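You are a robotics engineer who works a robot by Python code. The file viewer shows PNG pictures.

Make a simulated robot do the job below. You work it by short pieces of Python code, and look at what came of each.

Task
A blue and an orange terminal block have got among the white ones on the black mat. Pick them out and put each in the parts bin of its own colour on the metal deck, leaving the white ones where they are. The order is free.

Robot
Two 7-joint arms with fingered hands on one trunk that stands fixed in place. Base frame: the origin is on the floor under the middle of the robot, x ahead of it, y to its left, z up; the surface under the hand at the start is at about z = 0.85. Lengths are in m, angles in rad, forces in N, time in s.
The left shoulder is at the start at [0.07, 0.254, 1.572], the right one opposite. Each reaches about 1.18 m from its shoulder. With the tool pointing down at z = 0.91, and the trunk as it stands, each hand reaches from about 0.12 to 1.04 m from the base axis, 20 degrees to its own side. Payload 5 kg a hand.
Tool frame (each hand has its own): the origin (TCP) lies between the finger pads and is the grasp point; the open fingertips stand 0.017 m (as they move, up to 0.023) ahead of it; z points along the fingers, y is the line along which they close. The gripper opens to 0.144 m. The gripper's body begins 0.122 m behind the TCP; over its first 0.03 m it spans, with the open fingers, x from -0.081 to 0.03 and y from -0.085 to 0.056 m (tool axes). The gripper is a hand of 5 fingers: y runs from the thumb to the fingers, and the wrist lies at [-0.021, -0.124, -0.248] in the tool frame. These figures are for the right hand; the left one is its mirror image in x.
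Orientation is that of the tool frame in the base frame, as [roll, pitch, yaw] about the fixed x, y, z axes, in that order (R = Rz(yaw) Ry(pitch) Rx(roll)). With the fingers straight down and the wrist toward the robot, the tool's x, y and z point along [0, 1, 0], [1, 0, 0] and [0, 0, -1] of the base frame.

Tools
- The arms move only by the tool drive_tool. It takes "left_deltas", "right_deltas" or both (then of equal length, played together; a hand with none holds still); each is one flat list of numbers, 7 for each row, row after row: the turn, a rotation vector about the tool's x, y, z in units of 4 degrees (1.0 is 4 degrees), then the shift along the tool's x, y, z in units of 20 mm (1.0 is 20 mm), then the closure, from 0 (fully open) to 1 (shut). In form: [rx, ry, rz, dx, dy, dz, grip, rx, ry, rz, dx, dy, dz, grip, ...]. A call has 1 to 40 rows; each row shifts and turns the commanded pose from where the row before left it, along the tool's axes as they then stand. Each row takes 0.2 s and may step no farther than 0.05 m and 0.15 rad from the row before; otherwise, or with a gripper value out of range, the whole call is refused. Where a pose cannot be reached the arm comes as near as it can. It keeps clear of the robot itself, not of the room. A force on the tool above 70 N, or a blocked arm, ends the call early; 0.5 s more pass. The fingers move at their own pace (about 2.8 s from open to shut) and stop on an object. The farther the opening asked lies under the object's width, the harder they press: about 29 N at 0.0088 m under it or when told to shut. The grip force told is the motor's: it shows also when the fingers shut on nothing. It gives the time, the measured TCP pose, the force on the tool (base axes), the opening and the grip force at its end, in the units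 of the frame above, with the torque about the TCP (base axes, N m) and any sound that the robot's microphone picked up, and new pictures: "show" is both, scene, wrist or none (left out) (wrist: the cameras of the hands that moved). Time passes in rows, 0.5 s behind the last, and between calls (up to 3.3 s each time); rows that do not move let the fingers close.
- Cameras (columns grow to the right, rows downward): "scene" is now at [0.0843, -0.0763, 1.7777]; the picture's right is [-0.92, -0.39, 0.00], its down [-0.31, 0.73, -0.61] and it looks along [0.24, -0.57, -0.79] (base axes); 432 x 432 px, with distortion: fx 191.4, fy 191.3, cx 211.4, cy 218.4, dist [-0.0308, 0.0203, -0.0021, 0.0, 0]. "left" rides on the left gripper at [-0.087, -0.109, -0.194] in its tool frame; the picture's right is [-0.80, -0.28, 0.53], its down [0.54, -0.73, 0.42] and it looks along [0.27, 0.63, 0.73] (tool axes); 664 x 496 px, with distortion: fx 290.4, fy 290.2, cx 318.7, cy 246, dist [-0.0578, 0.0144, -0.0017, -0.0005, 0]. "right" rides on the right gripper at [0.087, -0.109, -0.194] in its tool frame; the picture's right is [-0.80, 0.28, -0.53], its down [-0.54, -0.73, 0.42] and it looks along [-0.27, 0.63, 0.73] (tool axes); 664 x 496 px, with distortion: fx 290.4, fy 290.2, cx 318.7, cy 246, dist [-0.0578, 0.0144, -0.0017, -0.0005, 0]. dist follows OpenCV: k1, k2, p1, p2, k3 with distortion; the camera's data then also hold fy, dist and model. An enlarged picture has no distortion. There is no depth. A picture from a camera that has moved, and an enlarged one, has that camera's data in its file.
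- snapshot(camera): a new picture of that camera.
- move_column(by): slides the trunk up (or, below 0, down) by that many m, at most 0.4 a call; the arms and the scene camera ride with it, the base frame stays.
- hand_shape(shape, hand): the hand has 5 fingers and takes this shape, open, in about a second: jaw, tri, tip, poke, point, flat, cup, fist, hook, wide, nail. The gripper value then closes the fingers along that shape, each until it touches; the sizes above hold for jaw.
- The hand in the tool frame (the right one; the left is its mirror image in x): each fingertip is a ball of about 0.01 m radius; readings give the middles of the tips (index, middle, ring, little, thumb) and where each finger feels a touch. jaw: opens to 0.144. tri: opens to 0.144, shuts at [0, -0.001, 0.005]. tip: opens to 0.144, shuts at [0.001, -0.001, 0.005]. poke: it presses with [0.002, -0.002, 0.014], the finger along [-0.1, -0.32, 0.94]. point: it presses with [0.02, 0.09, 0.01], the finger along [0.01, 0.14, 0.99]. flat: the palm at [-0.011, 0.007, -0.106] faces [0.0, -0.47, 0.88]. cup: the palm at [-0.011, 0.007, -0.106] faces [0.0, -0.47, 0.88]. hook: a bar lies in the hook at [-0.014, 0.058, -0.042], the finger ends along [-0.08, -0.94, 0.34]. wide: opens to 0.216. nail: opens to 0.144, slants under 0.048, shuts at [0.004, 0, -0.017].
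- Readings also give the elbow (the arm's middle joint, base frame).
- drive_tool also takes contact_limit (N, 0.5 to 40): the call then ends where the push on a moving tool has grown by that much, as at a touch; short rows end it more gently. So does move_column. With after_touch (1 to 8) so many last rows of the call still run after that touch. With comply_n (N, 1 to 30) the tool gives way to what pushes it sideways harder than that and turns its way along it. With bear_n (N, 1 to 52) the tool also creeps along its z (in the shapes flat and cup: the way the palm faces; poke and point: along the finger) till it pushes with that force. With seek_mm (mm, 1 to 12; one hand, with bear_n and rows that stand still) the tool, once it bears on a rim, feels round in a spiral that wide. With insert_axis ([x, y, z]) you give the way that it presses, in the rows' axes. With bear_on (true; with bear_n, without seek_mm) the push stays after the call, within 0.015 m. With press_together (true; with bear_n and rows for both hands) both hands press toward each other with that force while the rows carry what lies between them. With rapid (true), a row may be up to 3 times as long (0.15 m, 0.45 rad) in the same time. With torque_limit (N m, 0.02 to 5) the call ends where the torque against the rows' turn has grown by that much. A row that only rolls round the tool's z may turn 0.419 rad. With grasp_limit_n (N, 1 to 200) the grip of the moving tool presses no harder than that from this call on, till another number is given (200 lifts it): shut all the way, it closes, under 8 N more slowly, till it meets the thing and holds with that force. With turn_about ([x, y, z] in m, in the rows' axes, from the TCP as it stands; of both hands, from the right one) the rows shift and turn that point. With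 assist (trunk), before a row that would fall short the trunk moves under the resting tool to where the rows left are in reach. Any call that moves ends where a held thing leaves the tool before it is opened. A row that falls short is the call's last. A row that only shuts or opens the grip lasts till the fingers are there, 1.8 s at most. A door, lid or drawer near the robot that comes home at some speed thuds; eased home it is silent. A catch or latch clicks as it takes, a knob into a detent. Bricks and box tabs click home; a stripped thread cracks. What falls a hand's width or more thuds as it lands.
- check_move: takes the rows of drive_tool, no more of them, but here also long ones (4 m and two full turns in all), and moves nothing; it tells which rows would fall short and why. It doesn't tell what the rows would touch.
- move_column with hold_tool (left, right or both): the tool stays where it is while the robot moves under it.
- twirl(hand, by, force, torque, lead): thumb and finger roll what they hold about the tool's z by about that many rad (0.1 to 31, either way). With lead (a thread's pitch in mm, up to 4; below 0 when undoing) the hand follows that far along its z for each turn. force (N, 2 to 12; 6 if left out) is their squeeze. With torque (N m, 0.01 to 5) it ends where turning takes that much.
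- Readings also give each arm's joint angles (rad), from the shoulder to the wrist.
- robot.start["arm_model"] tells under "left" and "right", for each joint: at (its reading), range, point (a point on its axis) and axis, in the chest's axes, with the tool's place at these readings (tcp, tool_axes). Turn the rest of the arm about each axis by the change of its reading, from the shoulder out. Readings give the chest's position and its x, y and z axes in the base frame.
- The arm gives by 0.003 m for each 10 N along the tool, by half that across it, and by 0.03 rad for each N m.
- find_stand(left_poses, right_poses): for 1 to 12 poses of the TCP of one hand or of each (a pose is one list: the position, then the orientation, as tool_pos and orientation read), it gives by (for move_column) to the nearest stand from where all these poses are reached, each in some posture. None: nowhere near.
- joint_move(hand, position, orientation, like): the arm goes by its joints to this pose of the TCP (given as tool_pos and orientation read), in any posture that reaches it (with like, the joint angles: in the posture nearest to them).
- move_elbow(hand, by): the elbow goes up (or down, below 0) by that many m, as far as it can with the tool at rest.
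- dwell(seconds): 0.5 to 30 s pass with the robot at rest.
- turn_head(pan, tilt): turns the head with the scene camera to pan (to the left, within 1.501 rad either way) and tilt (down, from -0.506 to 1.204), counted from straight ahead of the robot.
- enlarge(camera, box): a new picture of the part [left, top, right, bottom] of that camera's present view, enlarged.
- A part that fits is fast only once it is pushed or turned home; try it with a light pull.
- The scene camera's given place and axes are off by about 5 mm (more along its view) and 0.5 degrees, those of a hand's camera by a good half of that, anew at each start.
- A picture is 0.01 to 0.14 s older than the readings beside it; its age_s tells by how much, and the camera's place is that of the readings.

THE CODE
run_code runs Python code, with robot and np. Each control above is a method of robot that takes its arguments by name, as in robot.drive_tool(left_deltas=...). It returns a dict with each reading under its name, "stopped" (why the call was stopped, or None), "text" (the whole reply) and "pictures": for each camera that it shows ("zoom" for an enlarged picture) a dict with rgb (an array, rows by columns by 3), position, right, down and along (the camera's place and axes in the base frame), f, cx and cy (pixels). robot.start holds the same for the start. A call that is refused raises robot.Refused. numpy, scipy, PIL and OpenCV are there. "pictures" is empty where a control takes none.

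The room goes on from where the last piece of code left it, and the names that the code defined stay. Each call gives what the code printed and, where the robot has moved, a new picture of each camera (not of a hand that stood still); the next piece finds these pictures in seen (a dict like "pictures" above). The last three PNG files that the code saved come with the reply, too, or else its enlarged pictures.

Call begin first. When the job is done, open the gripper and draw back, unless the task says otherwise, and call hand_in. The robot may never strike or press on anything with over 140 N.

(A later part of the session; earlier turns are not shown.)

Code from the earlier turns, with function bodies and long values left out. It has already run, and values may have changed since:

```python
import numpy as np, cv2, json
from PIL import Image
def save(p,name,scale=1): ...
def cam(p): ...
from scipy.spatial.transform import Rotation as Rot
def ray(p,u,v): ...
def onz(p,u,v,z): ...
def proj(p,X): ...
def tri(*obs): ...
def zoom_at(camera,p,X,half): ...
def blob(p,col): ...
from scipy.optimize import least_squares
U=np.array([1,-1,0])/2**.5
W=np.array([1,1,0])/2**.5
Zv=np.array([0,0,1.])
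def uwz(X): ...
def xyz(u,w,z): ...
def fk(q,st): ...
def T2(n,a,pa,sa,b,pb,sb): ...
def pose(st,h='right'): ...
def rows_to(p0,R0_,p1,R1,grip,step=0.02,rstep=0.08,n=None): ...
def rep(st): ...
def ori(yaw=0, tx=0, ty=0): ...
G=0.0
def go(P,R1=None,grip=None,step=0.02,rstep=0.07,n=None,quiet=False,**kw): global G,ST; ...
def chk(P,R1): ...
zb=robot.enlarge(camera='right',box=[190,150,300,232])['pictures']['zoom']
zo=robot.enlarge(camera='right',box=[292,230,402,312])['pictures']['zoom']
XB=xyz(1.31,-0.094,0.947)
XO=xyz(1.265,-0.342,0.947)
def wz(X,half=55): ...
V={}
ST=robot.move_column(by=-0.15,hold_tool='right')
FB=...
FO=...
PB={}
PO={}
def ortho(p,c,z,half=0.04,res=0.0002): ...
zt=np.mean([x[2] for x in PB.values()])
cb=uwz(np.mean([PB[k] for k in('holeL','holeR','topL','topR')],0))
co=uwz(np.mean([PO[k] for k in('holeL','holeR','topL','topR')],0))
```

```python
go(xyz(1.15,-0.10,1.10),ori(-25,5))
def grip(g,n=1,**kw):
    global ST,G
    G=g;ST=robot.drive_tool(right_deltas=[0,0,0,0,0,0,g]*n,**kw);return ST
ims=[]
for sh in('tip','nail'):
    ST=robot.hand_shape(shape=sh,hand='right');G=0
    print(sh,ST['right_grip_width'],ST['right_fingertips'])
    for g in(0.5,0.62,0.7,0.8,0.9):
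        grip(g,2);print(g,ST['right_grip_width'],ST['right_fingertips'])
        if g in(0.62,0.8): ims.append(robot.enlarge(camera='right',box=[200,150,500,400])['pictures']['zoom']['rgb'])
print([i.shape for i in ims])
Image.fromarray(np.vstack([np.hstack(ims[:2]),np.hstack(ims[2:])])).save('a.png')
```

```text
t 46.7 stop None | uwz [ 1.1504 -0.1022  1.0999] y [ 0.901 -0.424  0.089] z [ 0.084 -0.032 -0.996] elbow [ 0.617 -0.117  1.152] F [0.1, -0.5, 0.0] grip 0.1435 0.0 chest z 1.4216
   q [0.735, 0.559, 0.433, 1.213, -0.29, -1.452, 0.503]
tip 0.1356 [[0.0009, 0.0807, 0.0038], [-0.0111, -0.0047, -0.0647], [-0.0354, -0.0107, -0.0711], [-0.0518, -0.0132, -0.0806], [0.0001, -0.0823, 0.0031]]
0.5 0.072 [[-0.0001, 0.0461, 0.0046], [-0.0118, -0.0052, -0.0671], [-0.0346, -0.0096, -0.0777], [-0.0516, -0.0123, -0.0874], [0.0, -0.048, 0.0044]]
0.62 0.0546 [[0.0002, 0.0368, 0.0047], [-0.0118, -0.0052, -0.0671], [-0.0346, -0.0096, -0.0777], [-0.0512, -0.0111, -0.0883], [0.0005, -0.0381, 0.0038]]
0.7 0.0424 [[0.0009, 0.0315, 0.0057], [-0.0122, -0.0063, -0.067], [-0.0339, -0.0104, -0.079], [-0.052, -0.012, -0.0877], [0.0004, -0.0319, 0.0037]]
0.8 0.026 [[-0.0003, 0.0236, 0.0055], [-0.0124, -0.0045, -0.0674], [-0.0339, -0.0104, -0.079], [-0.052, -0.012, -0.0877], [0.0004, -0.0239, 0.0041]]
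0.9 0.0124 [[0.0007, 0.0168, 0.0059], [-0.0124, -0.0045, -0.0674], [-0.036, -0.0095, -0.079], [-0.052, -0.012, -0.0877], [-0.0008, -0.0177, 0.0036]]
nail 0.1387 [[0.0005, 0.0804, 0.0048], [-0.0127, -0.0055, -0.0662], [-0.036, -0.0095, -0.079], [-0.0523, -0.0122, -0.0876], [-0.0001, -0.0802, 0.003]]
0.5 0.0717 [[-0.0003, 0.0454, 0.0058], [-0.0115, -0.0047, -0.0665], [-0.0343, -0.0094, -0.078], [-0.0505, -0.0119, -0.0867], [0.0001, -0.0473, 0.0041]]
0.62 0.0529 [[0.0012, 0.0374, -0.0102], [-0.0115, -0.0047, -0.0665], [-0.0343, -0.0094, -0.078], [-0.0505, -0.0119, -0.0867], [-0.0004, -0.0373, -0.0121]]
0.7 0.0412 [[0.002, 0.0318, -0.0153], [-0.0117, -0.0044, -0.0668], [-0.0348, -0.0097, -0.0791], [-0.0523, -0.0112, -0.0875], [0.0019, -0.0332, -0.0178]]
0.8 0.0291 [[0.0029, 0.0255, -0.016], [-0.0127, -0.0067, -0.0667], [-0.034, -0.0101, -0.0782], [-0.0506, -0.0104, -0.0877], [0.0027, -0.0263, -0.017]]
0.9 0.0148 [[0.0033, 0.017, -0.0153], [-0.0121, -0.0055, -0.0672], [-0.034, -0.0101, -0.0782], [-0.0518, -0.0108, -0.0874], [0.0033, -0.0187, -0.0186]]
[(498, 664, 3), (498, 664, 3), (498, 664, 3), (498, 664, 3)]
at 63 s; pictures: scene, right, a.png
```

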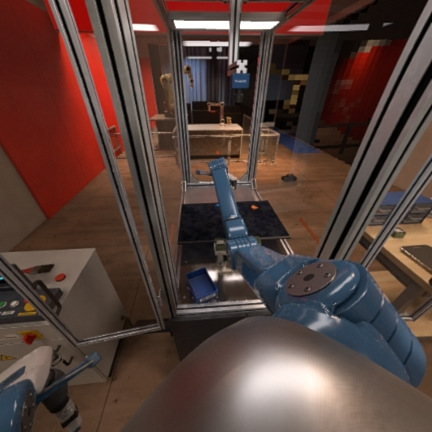

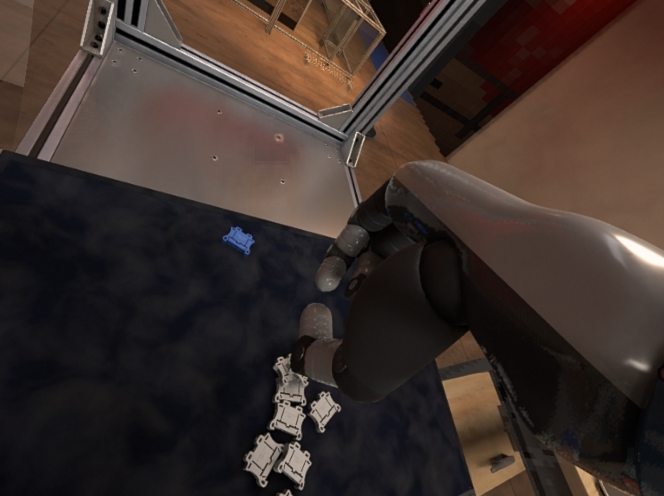

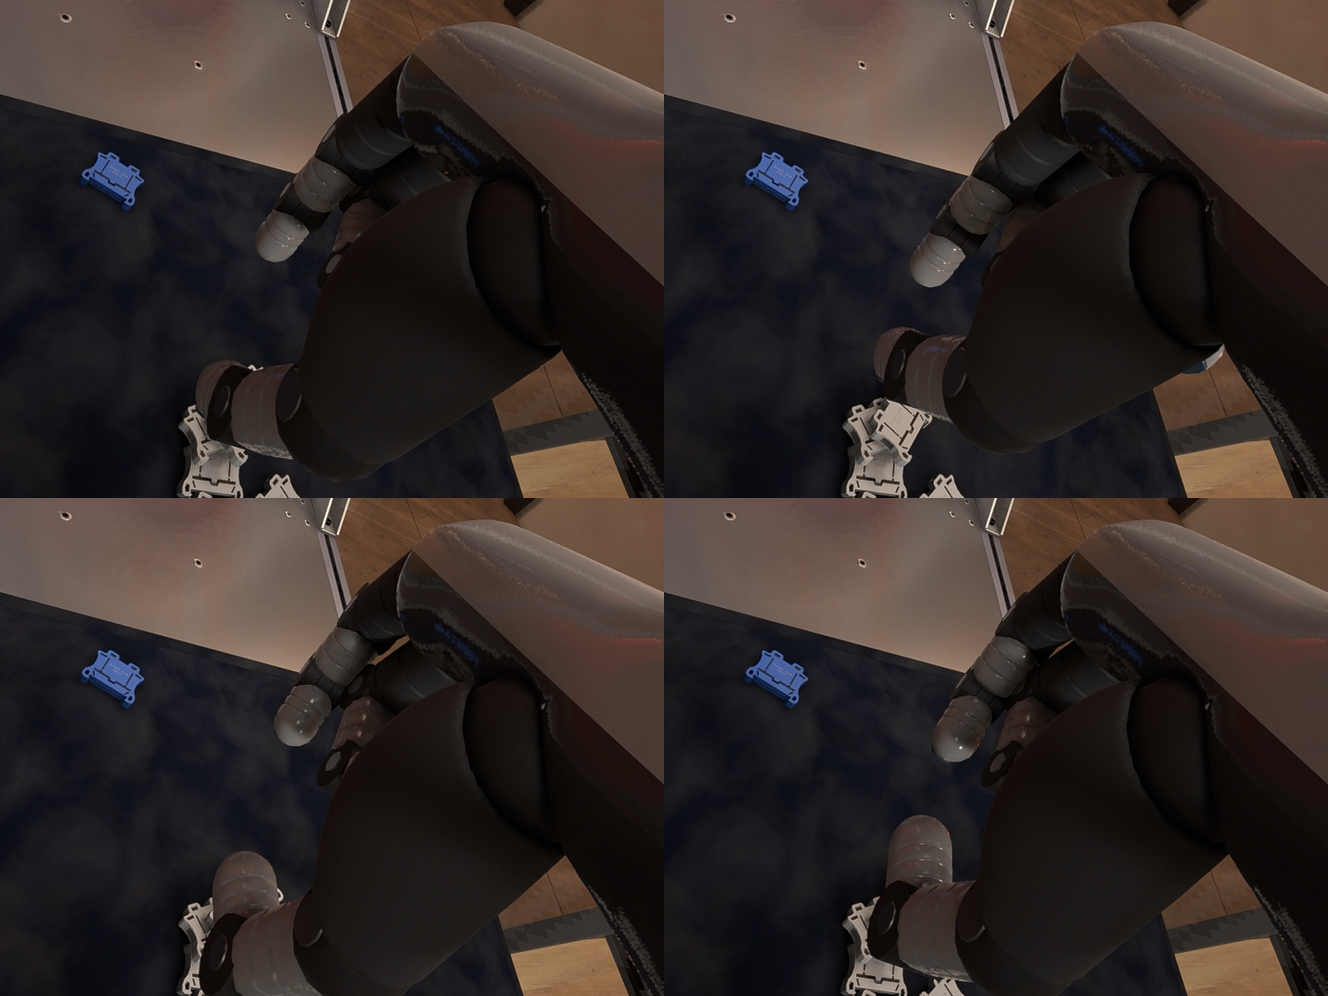

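```python
ST=robot.hand_shape(shape='tip',hand='right');grip(0.58,2);print(ST['right_grip_width'],ST['right_fingertips'])
CB=xyz(1.3048,-0.0955,0.952);CO=xyz(1.2610,-0.3445,0.952)
TIP=np.array([0,-0.0005,0.0045])
def gp(C,Rm): return C-Rm@TIP
def plist(P,Rm): return [float(x) for x in list(P)+list(Rot.from_matrix(Rm).as_euler('xyz'))]
sh=fk(ST['right_joint angles'],ST)[2][1]
for n,C,yaw in(('blue',CB,64),('orange',CO,47)):
    for th in(25,30,35,40,45,50):
        Rm=ori(yaw,0,th);P=gp(C,Rm);wr=P+Rm@np.array([-0.0213,-0.1243,-0.2482])
        r=robot.find_stand(right_poses=[plist(P,Rm),plist(P+0.05*Zv,Rm)])
        print(n,th,'z',uwz(Rm[:,2]).round(2),'wrist',uwz(wr).round(3),'hd',np.linalg.norm((wr-sh)[:2]).round(3),r['text'][:150])
```

```text
0.059 [[0.0003, 0.0407, 0.006], [-0.0132, -0.0048, -0.0676], [-0.034, -0.0101, -0.0782], [-0.0505, -0.0123, -0.0887], [0.0003, -0.0424, 0.0046]]
blue 25 z [ 0.38 -0.19 -0.91] wrist [ 1.172 -0.168  1.19 ] hd 0.943 by: None
blue 30 z [ 0.45 -0.22 -0.87] wrist [ 1.154 -0.159  1.181] hd 0.924 by: None
blue 35 z [ 0.52 -0.25 -0.82] wrist [ 1.136 -0.151  1.171] hd 0.906 by: None
blue 40 z [ 0.58 -0.28 -0.77] wrist [ 1.119 -0.143  1.159] hd 0.889 by: None
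blue 45 z [ 0.64 -0.31 -0.71] wrist [ 1.103 -0.135  1.146] hd 0.873 by: None
blue 50 z [ 0.69 -0.34 -0.64] wrist [ 1.089 -0.128  1.131] hd 0.859 by: None
orange 25 z [ 0.31 -0.29 -0.91] wrist [ 1.113 -0.375  1.19 ] hd 0.917 by: None
orange 30 z [ 0.37 -0.34 -0.87] wrist [ 1.098 -0.361  1.181] hd 0.898 by: None
orange 35 z [ 0.42 -0.39 -0.82] wrist [ 1.083 -0.348  1.171] hd 0.881 by: None
orange 40 z [ 0.47 -0.44 -0.77] wrist [ 1.07  -0.335  1.159] hd 0.865 by: None
orange 45 z [ 0.52 -0.48 -0.71] wrist [ 1.057 -0.323  1.146] hd 0.85 by: -0.2
orange 50 z [ 0.56 -0.52 -0.64] wrist [ 1.045 -0.312  1.131] hd 0.836 by: -0.2
at 66 s; pictures: scene, right
```

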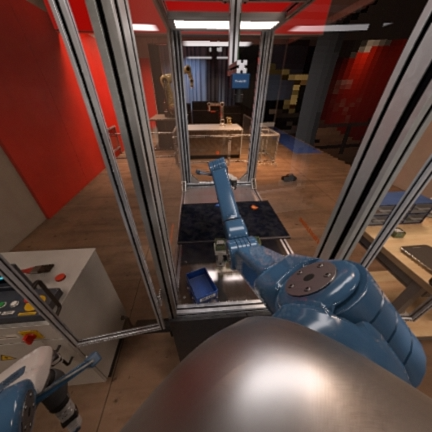

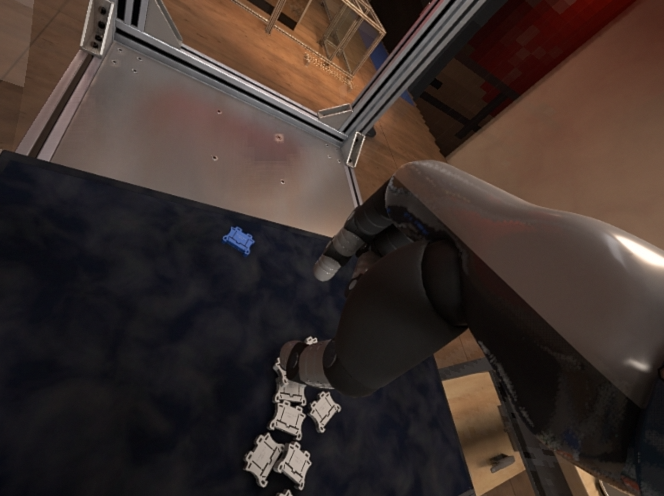

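```python
q=np.array(ST['right_joint angles'])
for q4 in(0.035,0.1,0.2,0.3,0.4,0.5,0.6,0.8,1.0,1.2):
    qq=q.copy();qq[3]=q4;pts=fk(qq,ST)[2];print(q4,np.linalg.norm(pts[5]-pts[1]).round(4))
print(uwz(sh))
for n,C,yaw in(('blue',CB,64),('orange',CO,47)):
    for th in(35,40,45,50,55,60):
        Rm=ori(yaw,0,th);P=gp(C,Rm)
        r=robot.find_stand(right_poses=[plist(P,Rm)])
        print(n,th,r['text'][:150])
Rm=ori(47,0,40);print(chk(gp(CO,Rm)+0.08*Zv,Rm))
```

```text
0.035 0.901
0.1 0.9023
0.2 0.9025
0.3 0.9003
0.4 0.896
0.5 0.8894
0.6 0.8806
0.8 0.8564
1.0 0.8237
1.2 0.7827
[ 0.2301 -0.1277  1.4199]
blue 35 by: None
blue 40 by: None
blue 45 by: None
blue 50 by: None
blue 55 by: -0.2
blue 60 by: -0.3
orange 35 by: None
orange 40 by: None
orange 45 by: -0.2
orange 50 by: -0.2
orange 55 by: -0.2
orange 60 by: -0.3
every row is in reach
right fingertips at the last pose, as now bent (base frame): [[0.689, -1.134, 1.031], [0.643, -1.098, 1.095], [0.639, -1.108, 1.118], [0.637, -1.114, 1.136], [0.607, -1.135, 1.032]]
at 66 s; pictures: scene
```

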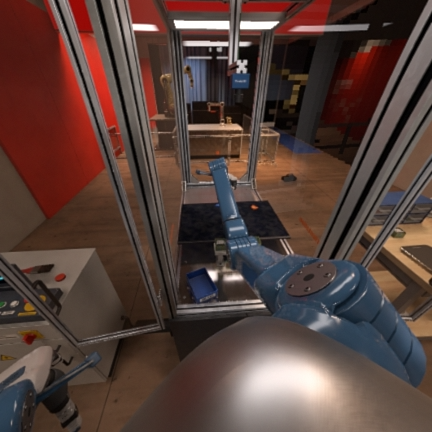

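```python
RO=ori(47,0,38)
go(xyz(1.20,-0.22,1.08),ori(10,2,19))
ST=robot.move_column(by=-0.08,hold_tool='right');rep(ST)
go(gp(CO,RO)+0.09*Zv,RO)
ST=robot.move_column(by=-0.08,hold_tool='right');rep(ST)
print(ST['left_tool_pos'],ST['left_wrist_force'])
print(chk(gp(CO,RO),RO))
```

```text
t 68.9 stop None | uwz [ 1.1996 -0.2197  1.0798] y [0.982 0.189 0.03 ] z [ 0.089 -0.313 -0.946] elbow [ 0.634 -0.203  1.202] F [-0.2, 0.3, -0.5] grip 0.0588 0.1 chest z 1.4212
   q [0.719, 0.787, 0.374, 0.962, 0.087, -1.213, -0.234]
t 70.8 stop None | uwz [ 1.1983 -0.2183  1.0799] y [0.982 0.188 0.031] z [ 0.089 -0.311 -0.946] elbow [ 0.652 -0.201  1.154] F [-0.3, 0.6, -0.2] grip 0.0588 0.1 chest z 1.3414
   q [0.817, 0.824, 0.332, 0.995, 0.087, -1.325, -0.251]
t 73.5 stop None | uwz [ 1.2608 -0.3439  1.0457] y [ 0.681  0.733 -0.002] z [ 0.453 -0.423 -0.785] elbow [ 0.647 -0.277  1.188] F [0.0, 0.0, -0.2] grip 0.0588 0.1 chest z 1.3414
   q [0.761, 0.993, 0.356, 0.693, 0.592, -0.953, -1.229]
t 75.3 stop None | uwz [ 1.2599 -0.3446  1.0454] y [ 0.682  0.731 -0.   ] z [ 0.452 -0.422 -0.786] elbow [ 0.657 -0.274  1.139] F [0.0, 0.1, 0.0] grip 0.0588 0.1 chest z 1.2633
   q [0.874, 1.028, 0.309, 0.73, 0.55, -1.063, -1.203]
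[0.4774, 0.0695, 0.895] [1.0, 0.4, -1.1]
every row is in reach
right fingertips at the last pose, as now bent (base frame): [[0.689, -1.134, 0.951], [0.643, -1.101, 1.016], [0.639, -1.111, 1.039], [0.637, -1.118, 1.056], [0.607, -1.135, 0.953]]
at 75 s; pictures: scene, right, left
```

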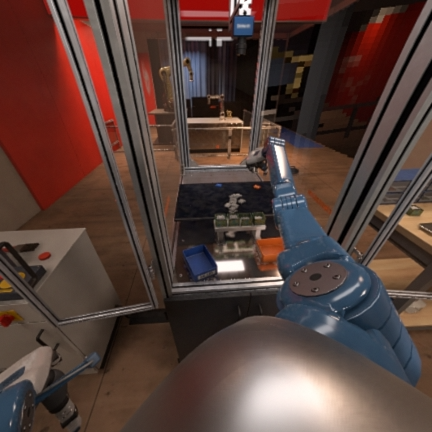

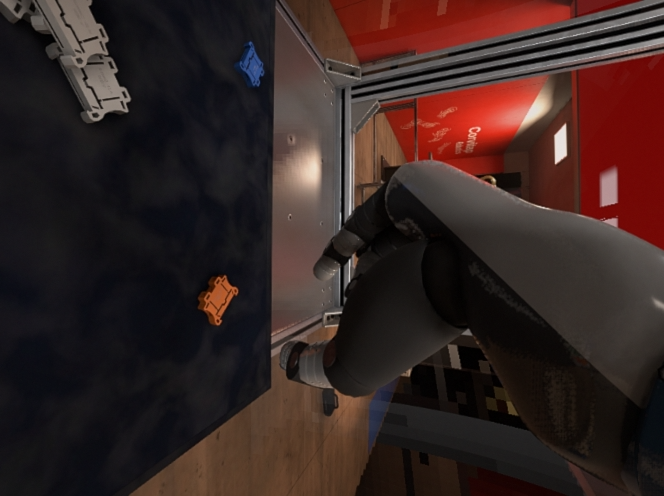

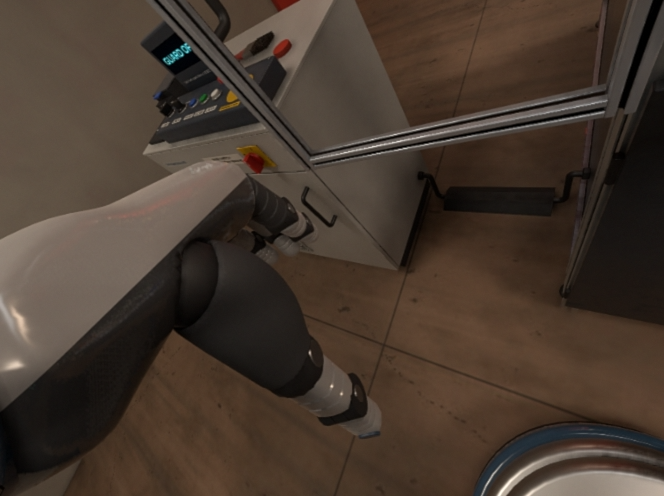

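```python
V['o5']=wz(CO,50)
go(gp(CO,RO)+0.03*Zv,RO,step=0.012,contact_limit=5)
def tips(st=None):
    st=st or ST;p,Rm=pose(st);return np.array(st['right_fingertips'])@Rm.T+p
def view(C,name,half=70,extra=()):
    p=wz(C,half);im=np.ascontiguousarray(p['rgb']).copy();t=tips()
    for X in(t[0],t[4]):
        u,v=proj(p,X)[0];d=(X-p['position'])@p['along']
        cv2.circle(im,(int(u),int(v)),int(p['f']*0.01/d),(0,255,0),1)
        Xd=X.copy();Xd[2]=0.952;u2,v2=proj(p,Xd)[0];cv2.line(im,(int(u),int(v)),(int(u2),int(v2)),(0,255,0),1);cv2.circle(im,(int(u2),int(v2)),3,(0,255,0),1)
    for X in(C,)+tuple(extra):
        u,v=proj(p,X)[0];cv2.drawMarker(im,(int(u),int(v)),(255,255,0),cv2.MARKER_CROSS,10,1)
    Image.fromarray(im).resize((1162,871),Image.LANCZOS).save(name);return p
V['o6']=view(CO+0.012*Zv*0,'a.png',90)
Image.fromarray(np.hstack([ortho(V[k],uwz(CO),0.952) for k in('o2','o5','o6')])).save('b.png')
print(uwz(tips()[[0,4]]))
```

```text
t 78.2 stop None | uwz [ 1.2594 -0.3408  0.9855] y [ 0.682  0.731 -0.004] z [ 0.449 -0.423 -0.787] elbow [ 0.65  -0.274  1.114] F [0.0, -0.7, 0.6] grip 0.0588 0.0 chest z 1.2632
   q [0.778, 0.998, 0.353, 0.714, 0.576, -0.984, -1.215]
[[ 1.2897 -0.3134  0.9804]
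 [ 1.2324 -0.3735  0.9818]]
at 78 s; pictures: scene, right, a.png, b.png
```

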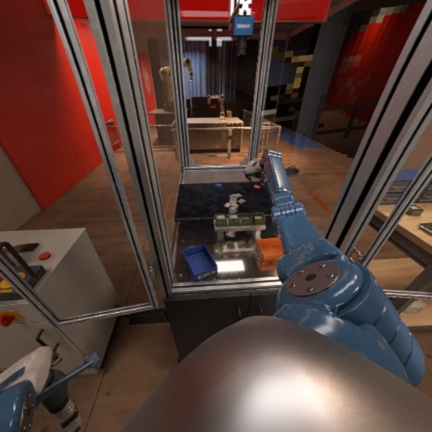

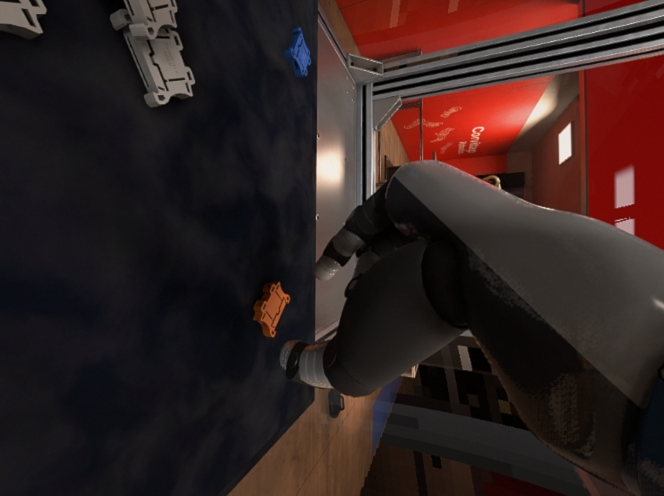

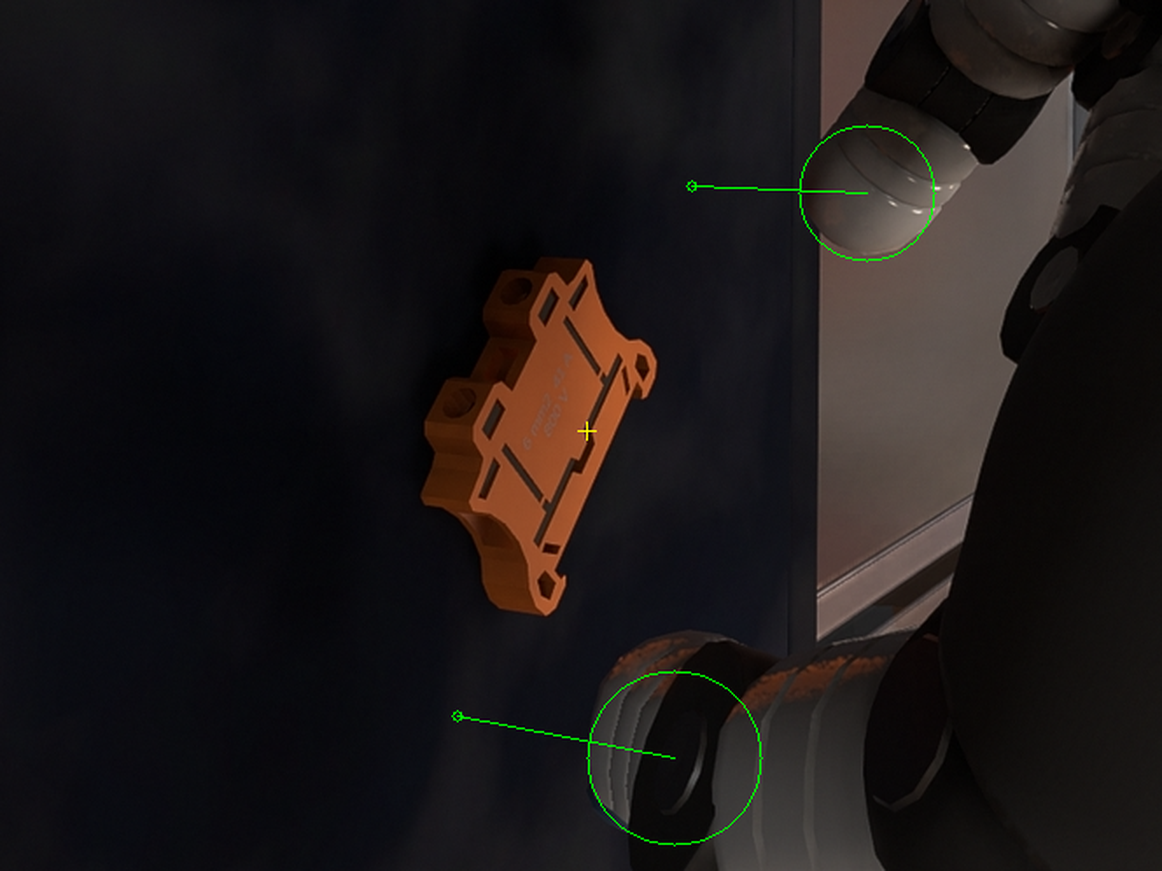

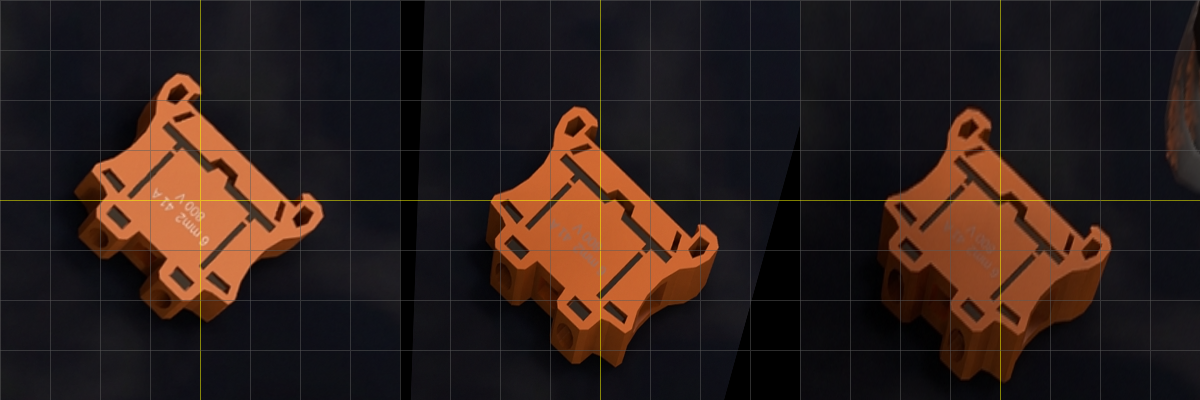

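```python
def from_ortho(p,c,z,px,py,half=0.04,res=0.0002):
    n=2*half/res
    return tuple(proj(p,xyz(c[0]-(py-n/2)*res,c[1]-(px-n/2)*res,z))[0])
add={'o5':dict(holeL=(703-400,244),holeR=(576-400,125),topL=(624-400,333),topR=(494-400,196),slotR=(516-400,247),slotL=(578-400,311)),
     'o6':dict(holeL=(1095-800,245),holeR=(968-800,126),topL=(1018-800,333),topR=(888-800,198),slotR=(909-800,248),slotL=(972-800,311)),
     'o2':dict(holeL=(307,215),holeR=(179,92),topL=(233,302),topR=(94,166),slotR=(119,216),slotL=(182,279))}
for v,d in add.items():
    for k,px in d.items(): FO[k][v]=from_ortho(V[v],uwz(CO),0.952,*px)
DEL=np.zeros(6)
def corr(p,d=None):
    d=DEL if d is None else d
    M=np.stack([p['right'],p['down'],p['along']],1);M2=M@Rot.from_rotvec(d[:3]).as_matrix()
    q=dict(p);q['position']=p['position']+M@d[3:];q['right'],q['down'],q['along']=M2.T;return q
tipobs=[(V['o6'],tips()[0].copy(),(868/1.75,190/1.75))]
def bundle():
    keys=[(F,k) for F in(FB,FO) for k in F]
    x0=np.concatenate([np.zeros(6)]+[(PB if F is FB else PO)[k] for F,k in keys])
    def res(x):
        r=list(x[:3]/0.005)+list(x[3:6]/0.003);P=x[6:].reshape(-1,3)
        C={v:corr(V[v],x[:6]) for v in V}
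        for (F,k),X in zip(keys,P):
            for v,px in F[k].items():
                o,d=ray(C[v],*px);e=(X-o)-d*((X-o)@d);r+=list(e/0.0015)
            r.append((X[2]-P[:,2].mean())/0.001)
        for p,X,px in tipobs:
            o,d=ray(corr(p,x[:6]),*px);e=(X-o)-d*((X-o)@d);r+=list(e/0.001)
        return np.array(r)
    s=least_squares(res,x0,x_scale=0.001);print('rms',np.sqrt(np.mean(s.fun**2)),'delta',np.degrees(s.x[:3]),s.x[3:6])
    for (F,k),X in zip(keys,s.x[6:].reshape(-1,3)): (PB if F is FB else PO)[k]=X;print(k,uwz(X))
    return s.x[:6]
DEL=bundle()
zt=np.mean([x[2] for x in PB.values()])
cb=uwz(np.mean([PB[k] for k in('holeL','holeR','topL','topR')],0));co=uwz(np.mean([PO[k] for k in('holeL','holeR','topL','topR')],0));print(cb,co)
Image.fromarray(np.vstack([np.hstack([ortho(corr(V[k]),cb,zt) for k in('b1','b2','b3','b4')]),np.hstack([ortho(corr(V[k]),co,zt) for k in('o1','o2','o5','o6')])])).save('a.png')
```

```text
rms 0.33658322933609325 delta [-0.1486 -0.1603 -0.2621] [0.0006 0.0008 0.0012]
holeL [ 1.3004 -0.0752  0.9491]
holeR [ 1.2854 -0.1072  0.9492]
topL [ 1.3219 -0.0837  0.9491]
topR [ 1.3054 -0.1184  0.9491]
slotL [ 1.3202 -0.0942  0.9491]
slotR [ 1.3129 -0.1102  0.949 ]
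holeL [ 1.2566 -0.3674  0.949 ]
holeR [ 1.2811 -0.3415  0.949 ]
topL [ 1.2384 -0.3514  0.9489]
topR [ 1.2663 -0.3248  0.9489]
slotR [ 1.2561 -0.3298  0.9491]
slotL [ 1.2437 -0.3423  0.949 ]
[ 1.3033 -0.0961  0.9491] [ 1.2606 -0.3463  0.9489]
at 78 s; pictures: a.png
```

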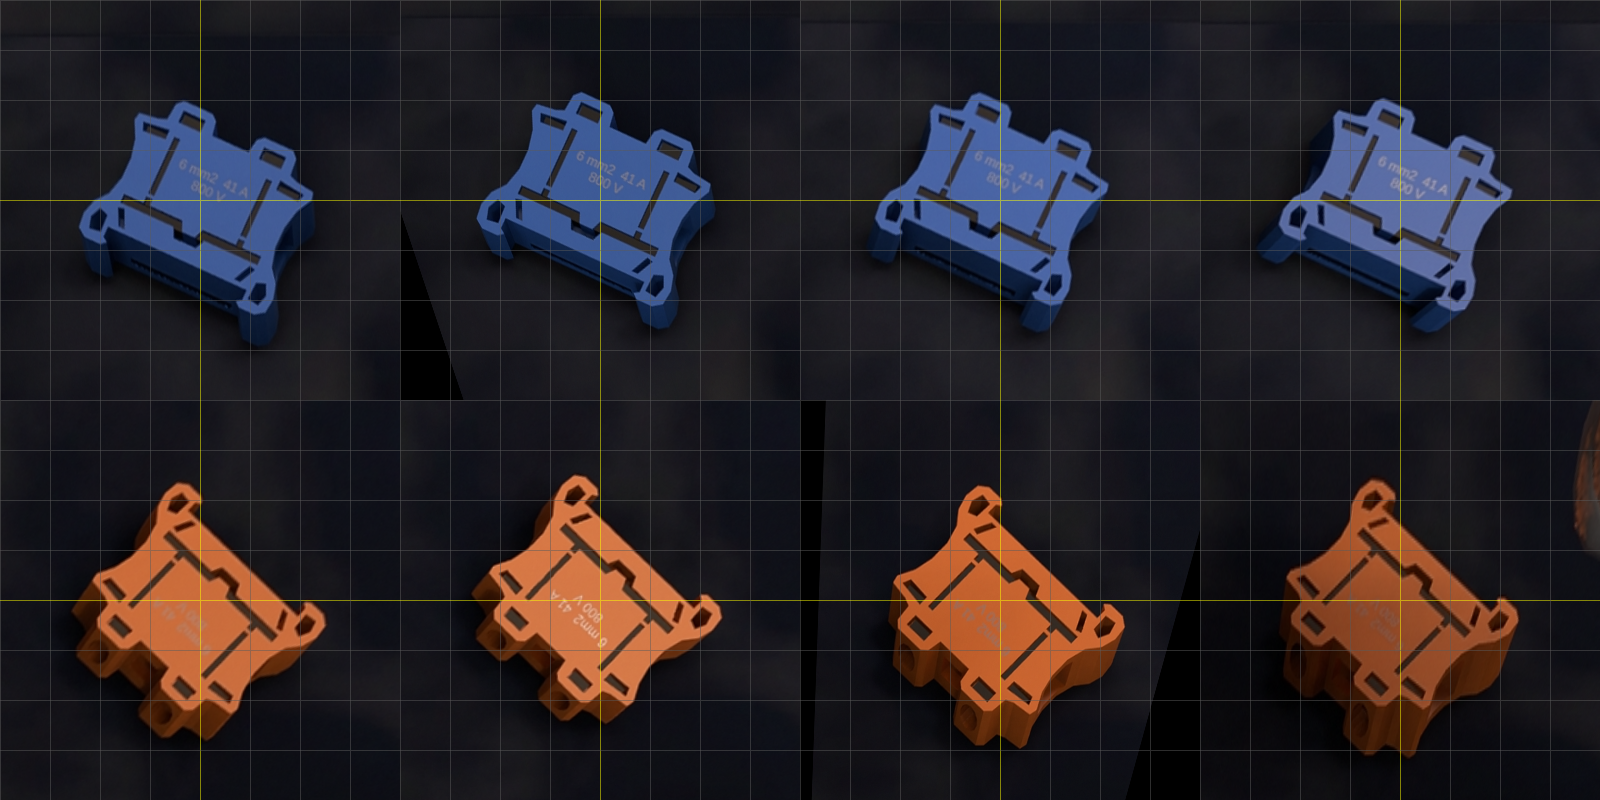

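```python
CB=xyz(1.3038,-0.0958,0.949);CO=xyz(1.2603,-0.3460,0.949)
TIP=np.array([0.0003,-0.0006,0.005])
RO=ori(45.5,0,38)
go(gp(CO,RO)+0.018*Zv,RO,step=0.008,contact_limit=5)
go(gp(CO,RO)+0.008*Zv,RO,step=0.005,contact_limit=4)
print(uwz(tips()[[0,4]]))
p,Rm=pose(ST)
go(gp(CO,RO)-0.006*Zv,RO,step=0.001,contact_limit=2.5)
print(ST['text']);print(uwz(tips()[[0,4]]))
V['o7']=view(CO,'a.png',80)
```

```text
t 79.1 stop None | uwz [ 1.2588 -0.3444  0.9707] y [0.7   0.714 0.003] z [ 0.436 -0.425 -0.793] elbow [ 0.646 -0.273  1.109] F [-0.6, 0.5, -0.2] grip 0.0588 0.2 chest z 1.2632
   q [0.761, 0.991, 0.361, 0.705, 0.565, -0.962, -1.187]
t 79.9 stop None | uwz [ 1.2582 -0.3451  0.9619] y [ 0.702  0.712 -0.   ] z [ 0.441 -0.436 -0.784] elbow [ 0.643 -0.277  1.104] F [0.1, 0.8, 0.1] grip 0.0588 0.0 chest z 1.2632
   q [0.737, 0.983, 0.368, 0.714, 0.565, -0.942, -1.185]
[[ 1.2892 -0.3186  0.957 ]
 [ 1.2302 -0.3772  0.9581]]
t 81.9 stop stopped in row 7 (right hand): the force on the tool changed by as much as was asked; the commanded pose now lies on the row's line, as far along as the tool got | uwz [ 1.2596 -0.3429  0.9588] y [0.701 0.713 0.   ] z [ 0.444 -0.436 -0.783] elbow [ 0.646 -0.275  1.1  ] F [-0.2, -0.3, 1.0] grip 0.0593 0.0 chest z 1.2632
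   q [0.735, 0.983, 0.367, 0.709, 0.567, -0.935, -1.189]
time: 81.9
left_tool_pos: [0.4775, 0.0695, 0.8946]
left_orientation: [-3.132, -0.005, 1.572]
left_wrist_force: [-0.4, -0.7, -0.4]
left_wrist_torque: [-0.03, -0.02, 0.01]
left_grip_width: 0.1437
left_gripper_force: 0.0
left_shape: jaw
left_fingertips: [[-0.009, 0.0803, 0.0046], [0.0159, 0.082, 0.0058], [0.0394, 0.0835, -0.0002], [0.0607, 0.08, -0.0256], [0.0, -0.083, 0.0024]]
left_joint angles: [0.086, 0.028, -0.546, 2.519, -0.286, -2.004, 0.367]
left_elbow: [0.141, 0.2488, 0.7989]
right_tool_pos: [0.6482, -1.1332, 0.9588]
right_orientation: [3.141, 0.671, 1.579]
right_wrist_force: [-0.2, -0.3, 1.0]
right_wrist_torque: [0.0, 0.0, 0.0]
right_grip_width: 0.0593
right_gripper_force: 0.0
right_shape: tip
right_fingertips: [[0.0003, 0.0407, 0.006], [-0.0132, -0.0048, -0.0676], [-0.034, -0.0101, -0.0782], [-0.0505, -0.0123, -0.0887], [-0.0011, -0.0415, 0.0039]]
right_touch: [[0.0037, 0.0431, 0.0183], -, -, -, [0.0045, -0.047, 0.0175]]
right_joint angles: [0.735, 0.983, 0.367, 0.709, 0.567, -0.935, -1.189]
right_elbow: [0.2622, -0.6512, 1.1002]
right joints allow a turn about the tool's z of: [2.094, -0.175]
trunk travel left (down, up): [-0.361, 0.579]
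chest position: [0.0042, -0.0036, 1.2632]
chest axes: [[1.0, 0.0, -0.0036], [0.0, 1.0, 0.0035], [0.0036, -0.0035, 1.0]]
head pan, tilt: [-0.848, 0.6]
stopped in row 7 (right hand): the force on the tool changed by as much as was asked; the commanded pose now lies on the row's line, as far along as the tool got
[[ 1.2907 -0.3164  0.9539]
 [ 1.2329 -0.3748  0.9564]]
at 82 s; pictures: scene, right, a.png
```

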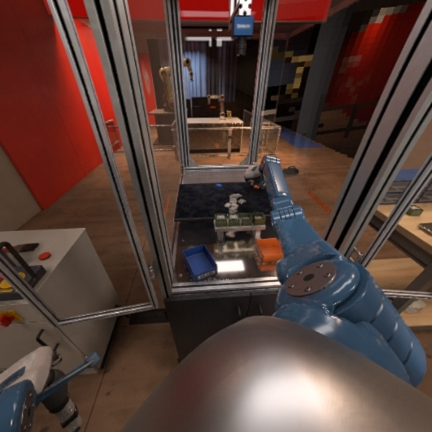

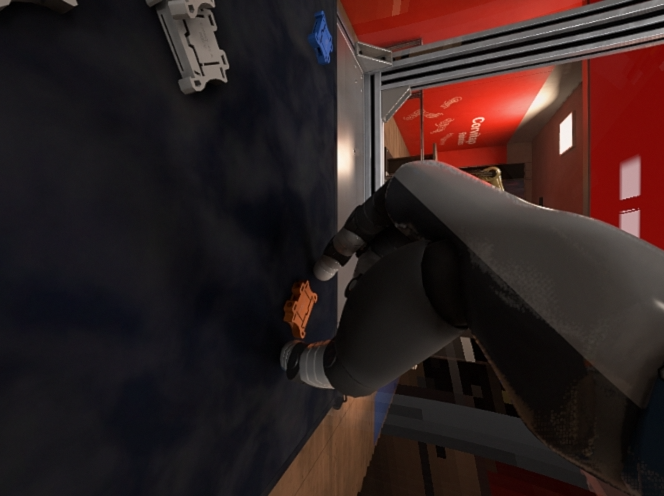

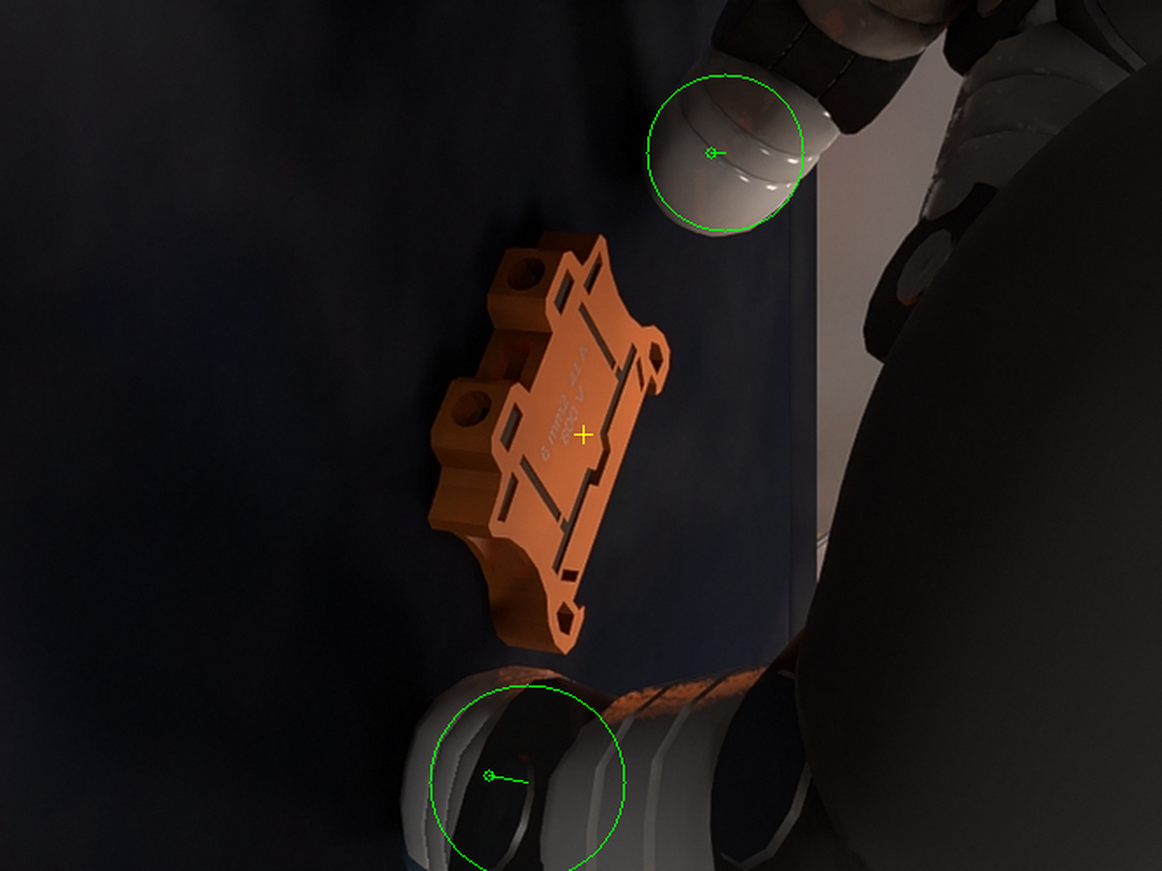

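```python
TIP=np.array([0.0003,-0.001,0.011])
CO=xyz(1.2603,-0.3460,0.950)
print(uwz(gp(CO,RO)))
go(gp(CO,RO)+0.004*Zv,RO,n=2)
go(gp(CO,RO)+0.003*Zv,RO,n=1)
go(gp(CO,RO)-0.004*Zv,RO,step=0.0008,contact_limit=2)
print(ST.get('right_touch'))
grip(1.0,1,grasp_limit_n=7);rep(ST)
grip(1.0,4);rep(ST);print(ST.get('right_touch'),ST['right_fingertips'])
V['o8']=view(CO,'a.png',80)
```

```text
[ 1.2563 -0.3407  0.9589]
t 82.8 stop None | uwz [ 1.2543 -0.3403  0.9608] y [ 0.7    0.714 -0.003] z [ 0.437 -0.432 -0.789] elbow [ 0.641 -0.275  1.098] F [0.3, 0.3, 0.1] grip 0.0592 0.1 chest z 1.2632
   q [0.724, 0.983, 0.372, 0.733, 0.567, -0.96, -1.175]
t 83.2 stop None | uwz [ 1.2573 -0.3406  0.9642] y [ 0.7    0.714 -0.004] z [ 0.435 -0.432 -0.79 ] elbow [ 0.645 -0.276  1.101] F [0.0, -0.9, 0.4] grip 0.0592 0.0 chest z 1.2632
   q [0.745, 0.984, 0.361, 0.714, 0.565, -0.955, -1.182]
t 85.8 stop stopped in row 10 (right hand): the force on the tool changed by as much as was asked; the commanded pose now lies on the row's line, as far along as the tool got | uwz [ 1.2577 -0.342   0.9585] y [ 0.699  0.715 -0.   ] z [ 0.441 -0.432 -0.786] elbow [ 0.645 -0.278  1.1  ] F [-0.2, -0.4, 1.8] grip 0.0592 0.0 chest z 1.2632
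   q [0.728, 0.981, 0.37, 0.717, 0.571, -0.942, -1.183]
[None, None, None, None, [0.0058, -0.0469, 0.0168]]
t 86.9 stop None | uwz [ 1.2573 -0.342   0.9581] y [0.701 0.713 0.002] z [ 0.442 -0.432 -0.786] elbow [ 0.645 -0.278  1.1  ] F [0.0, -0.6, 2.7] grip 0.0329 0.0 chest z 1.2632
   q [0.726, 0.981, 0.37, 0.719, 0.571, -0.942, -1.183]
t 88.1 stop None | uwz [ 1.2573 -0.3419  0.9581] y [0.701 0.713 0.002] z [ 0.442 -0.432 -0.786] elbow [ 0.645 -0.278  1.1  ] F [0.6, 0.4, 3.4] grip 0.0263 4.5 chest z 1.2632
   q [0.728, 0.981, 0.37, 0.719, 0.571, -0.942, -1.183]
[[0.0024, 0.0157, 0.0098], None, None, None, [0.0038, -0.0196, 0.0103]] [[0.0, 0.0223, 0.0061], [-0.0113, -0.0053, -0.0766], [-0.0353, -0.0093, -0.0872], [-0.0517, -0.01, -0.0962], [-0.0005, -0.0268, 0.0042]]
at 88 s; pictures: scene, right, a.png
```

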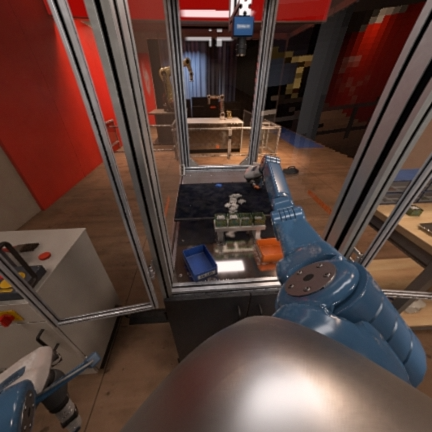

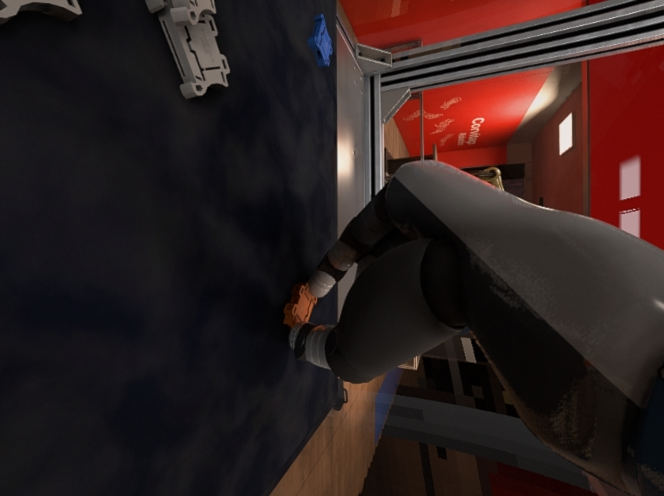

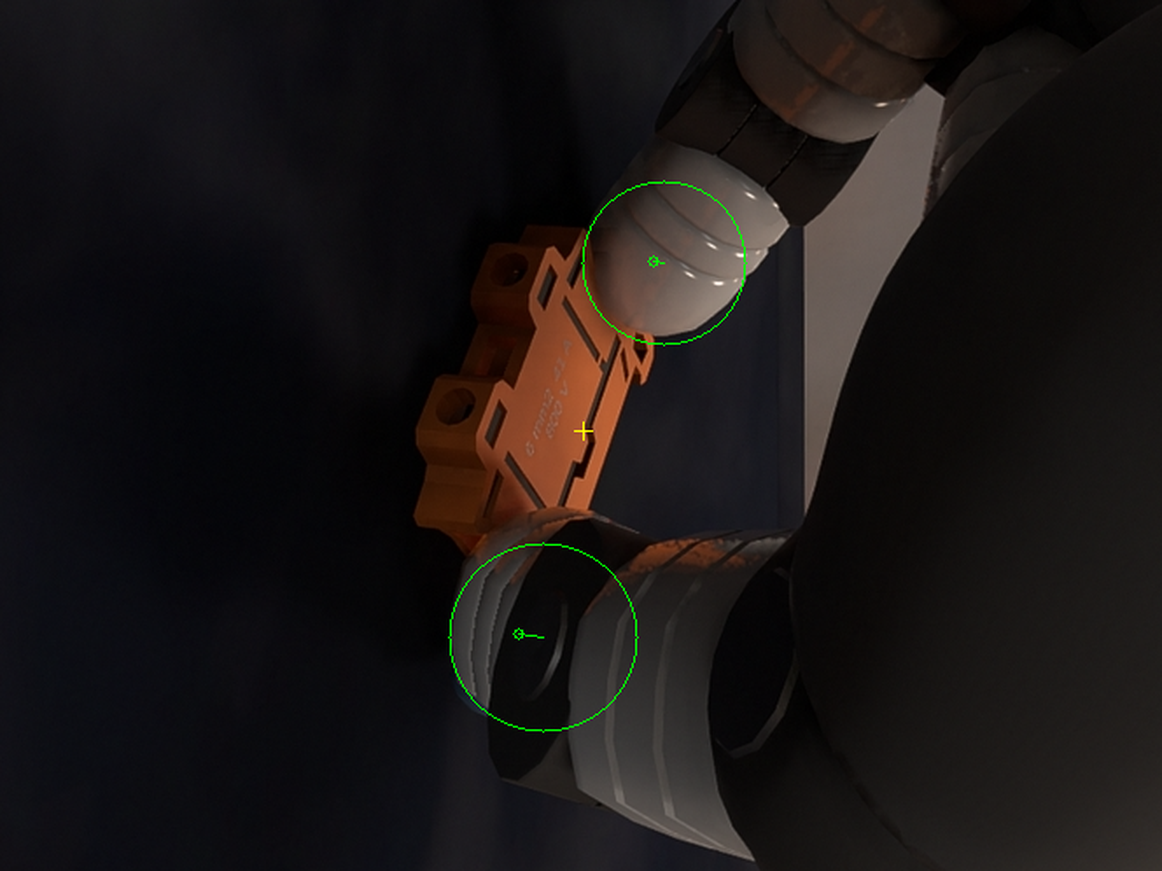

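```python
p,Rm=pose(ST)
go(p+0.02*Zv,RO,step=0.003)
print(ST.get('right_touch'),ST['right_fingertips'])
V['o9']=view(CO,'a.png',80)
```

```text
t 89.4 stop stopped in row 5 (right hand): the held thing left the tool; the commanded pose is now the measured one | uwz [ 1.257  -0.3426  0.9643] y [0.699 0.715 0.001] z [ 0.442 -0.431 -0.786] elbow [ 0.641 -0.278  1.098] F [0.2, -0.7, -0.5] grip 0.0122 0.0 chest z 1.2632
   q [0.723, 0.986, 0.374, 0.737, 0.571, -0.956, -1.175]
None [[0.0007, 0.0156, 0.006], [-0.0125, -0.005, -0.0673], [-0.0356, -0.0096, -0.0791], [-0.0513, -0.0118, -0.0877], [-0.0009, -0.0195, 0.0035]]
at 90 s; pictures: scene, right, a.png
```

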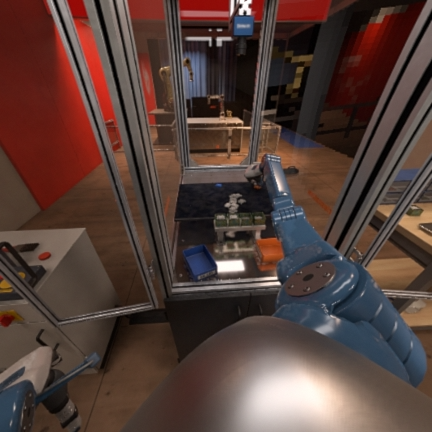

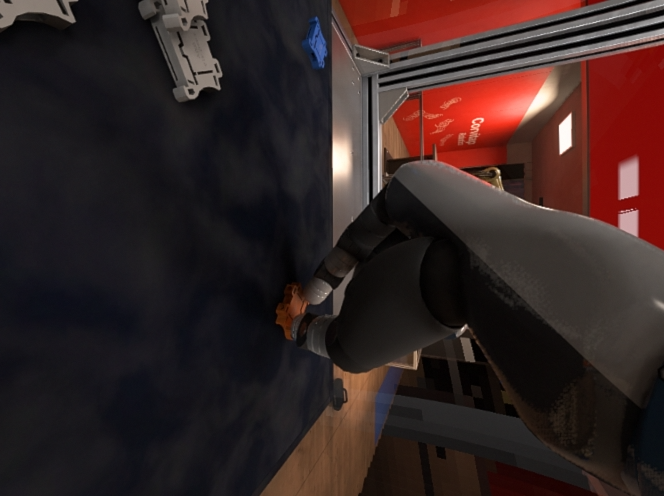

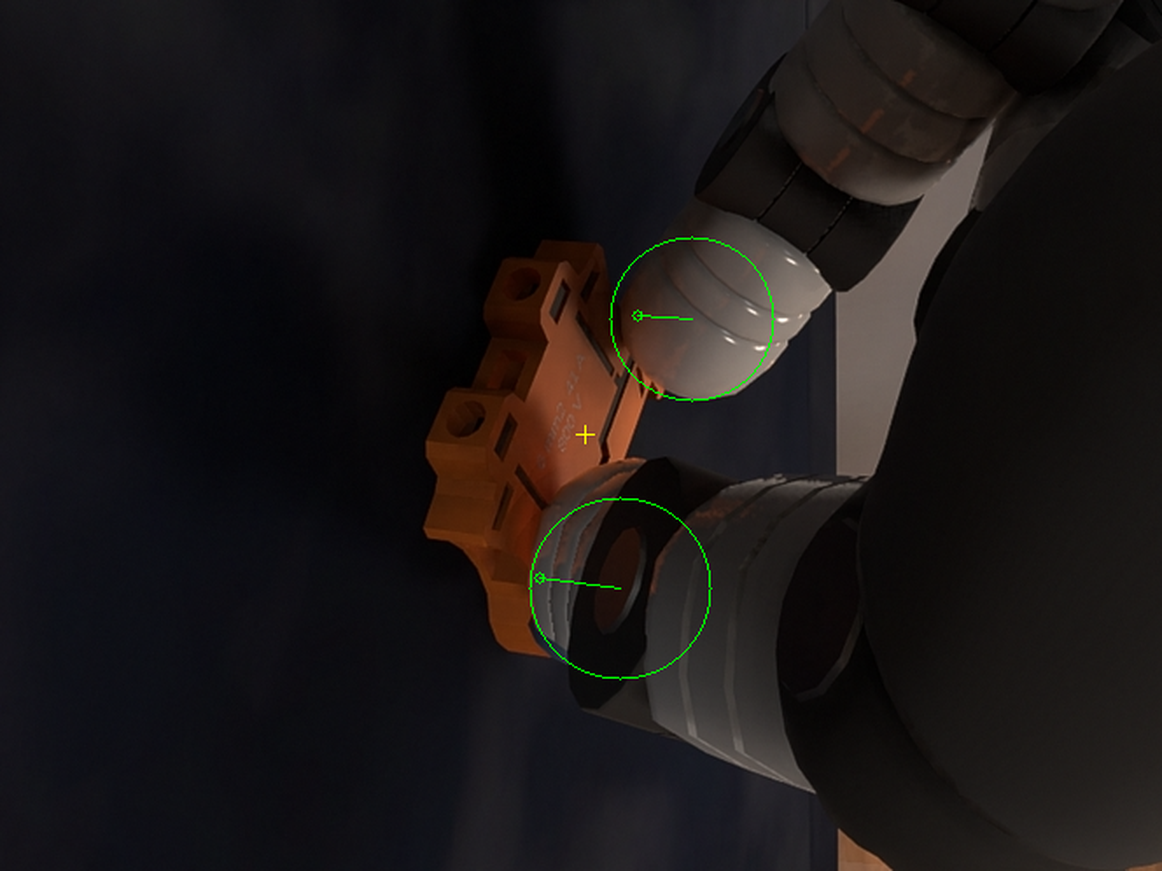

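```python
p,Rm=pose(ST)
G=0.88
go(p+0.012*Zv,RO,n=2,grip=0.88)
grip(0.60,2);rep(ST)
V['o10']=view(CO,'a.png',80)
Image.fromarray(np.hstack([ortho(corr(V[k]),uwz(CO),0.949) for k in('o6','o10')])).save('b.png')
```

```text
t 90.4 stop None | uwz [ 1.2569 -0.3417  0.9778] y [0.699 0.715 0.001] z [ 0.442 -0.431 -0.786] elbow [ 0.642 -0.277  1.101] F [0.8, 0.3, 0.2] grip 0.0163 0.0 chest z 1.2632
   q [0.737, 0.993, 0.365, 0.745, 0.567, -0.976, -1.168]
t 91.8 stop None | uwz [ 1.257  -0.3419  0.9778] y [0.699 0.715 0.001] z [ 0.442 -0.431 -0.786] elbow [ 0.642 -0.277  1.101] F [-0.7, 0.6, -0.4] grip 0.0548 0.0 chest z 1.2632
   q [0.737, 0.993, 0.365, 0.745, 0.567, -0.976, -1.168]
at 92 s; pictures: scene, right, a.png, b.png
```

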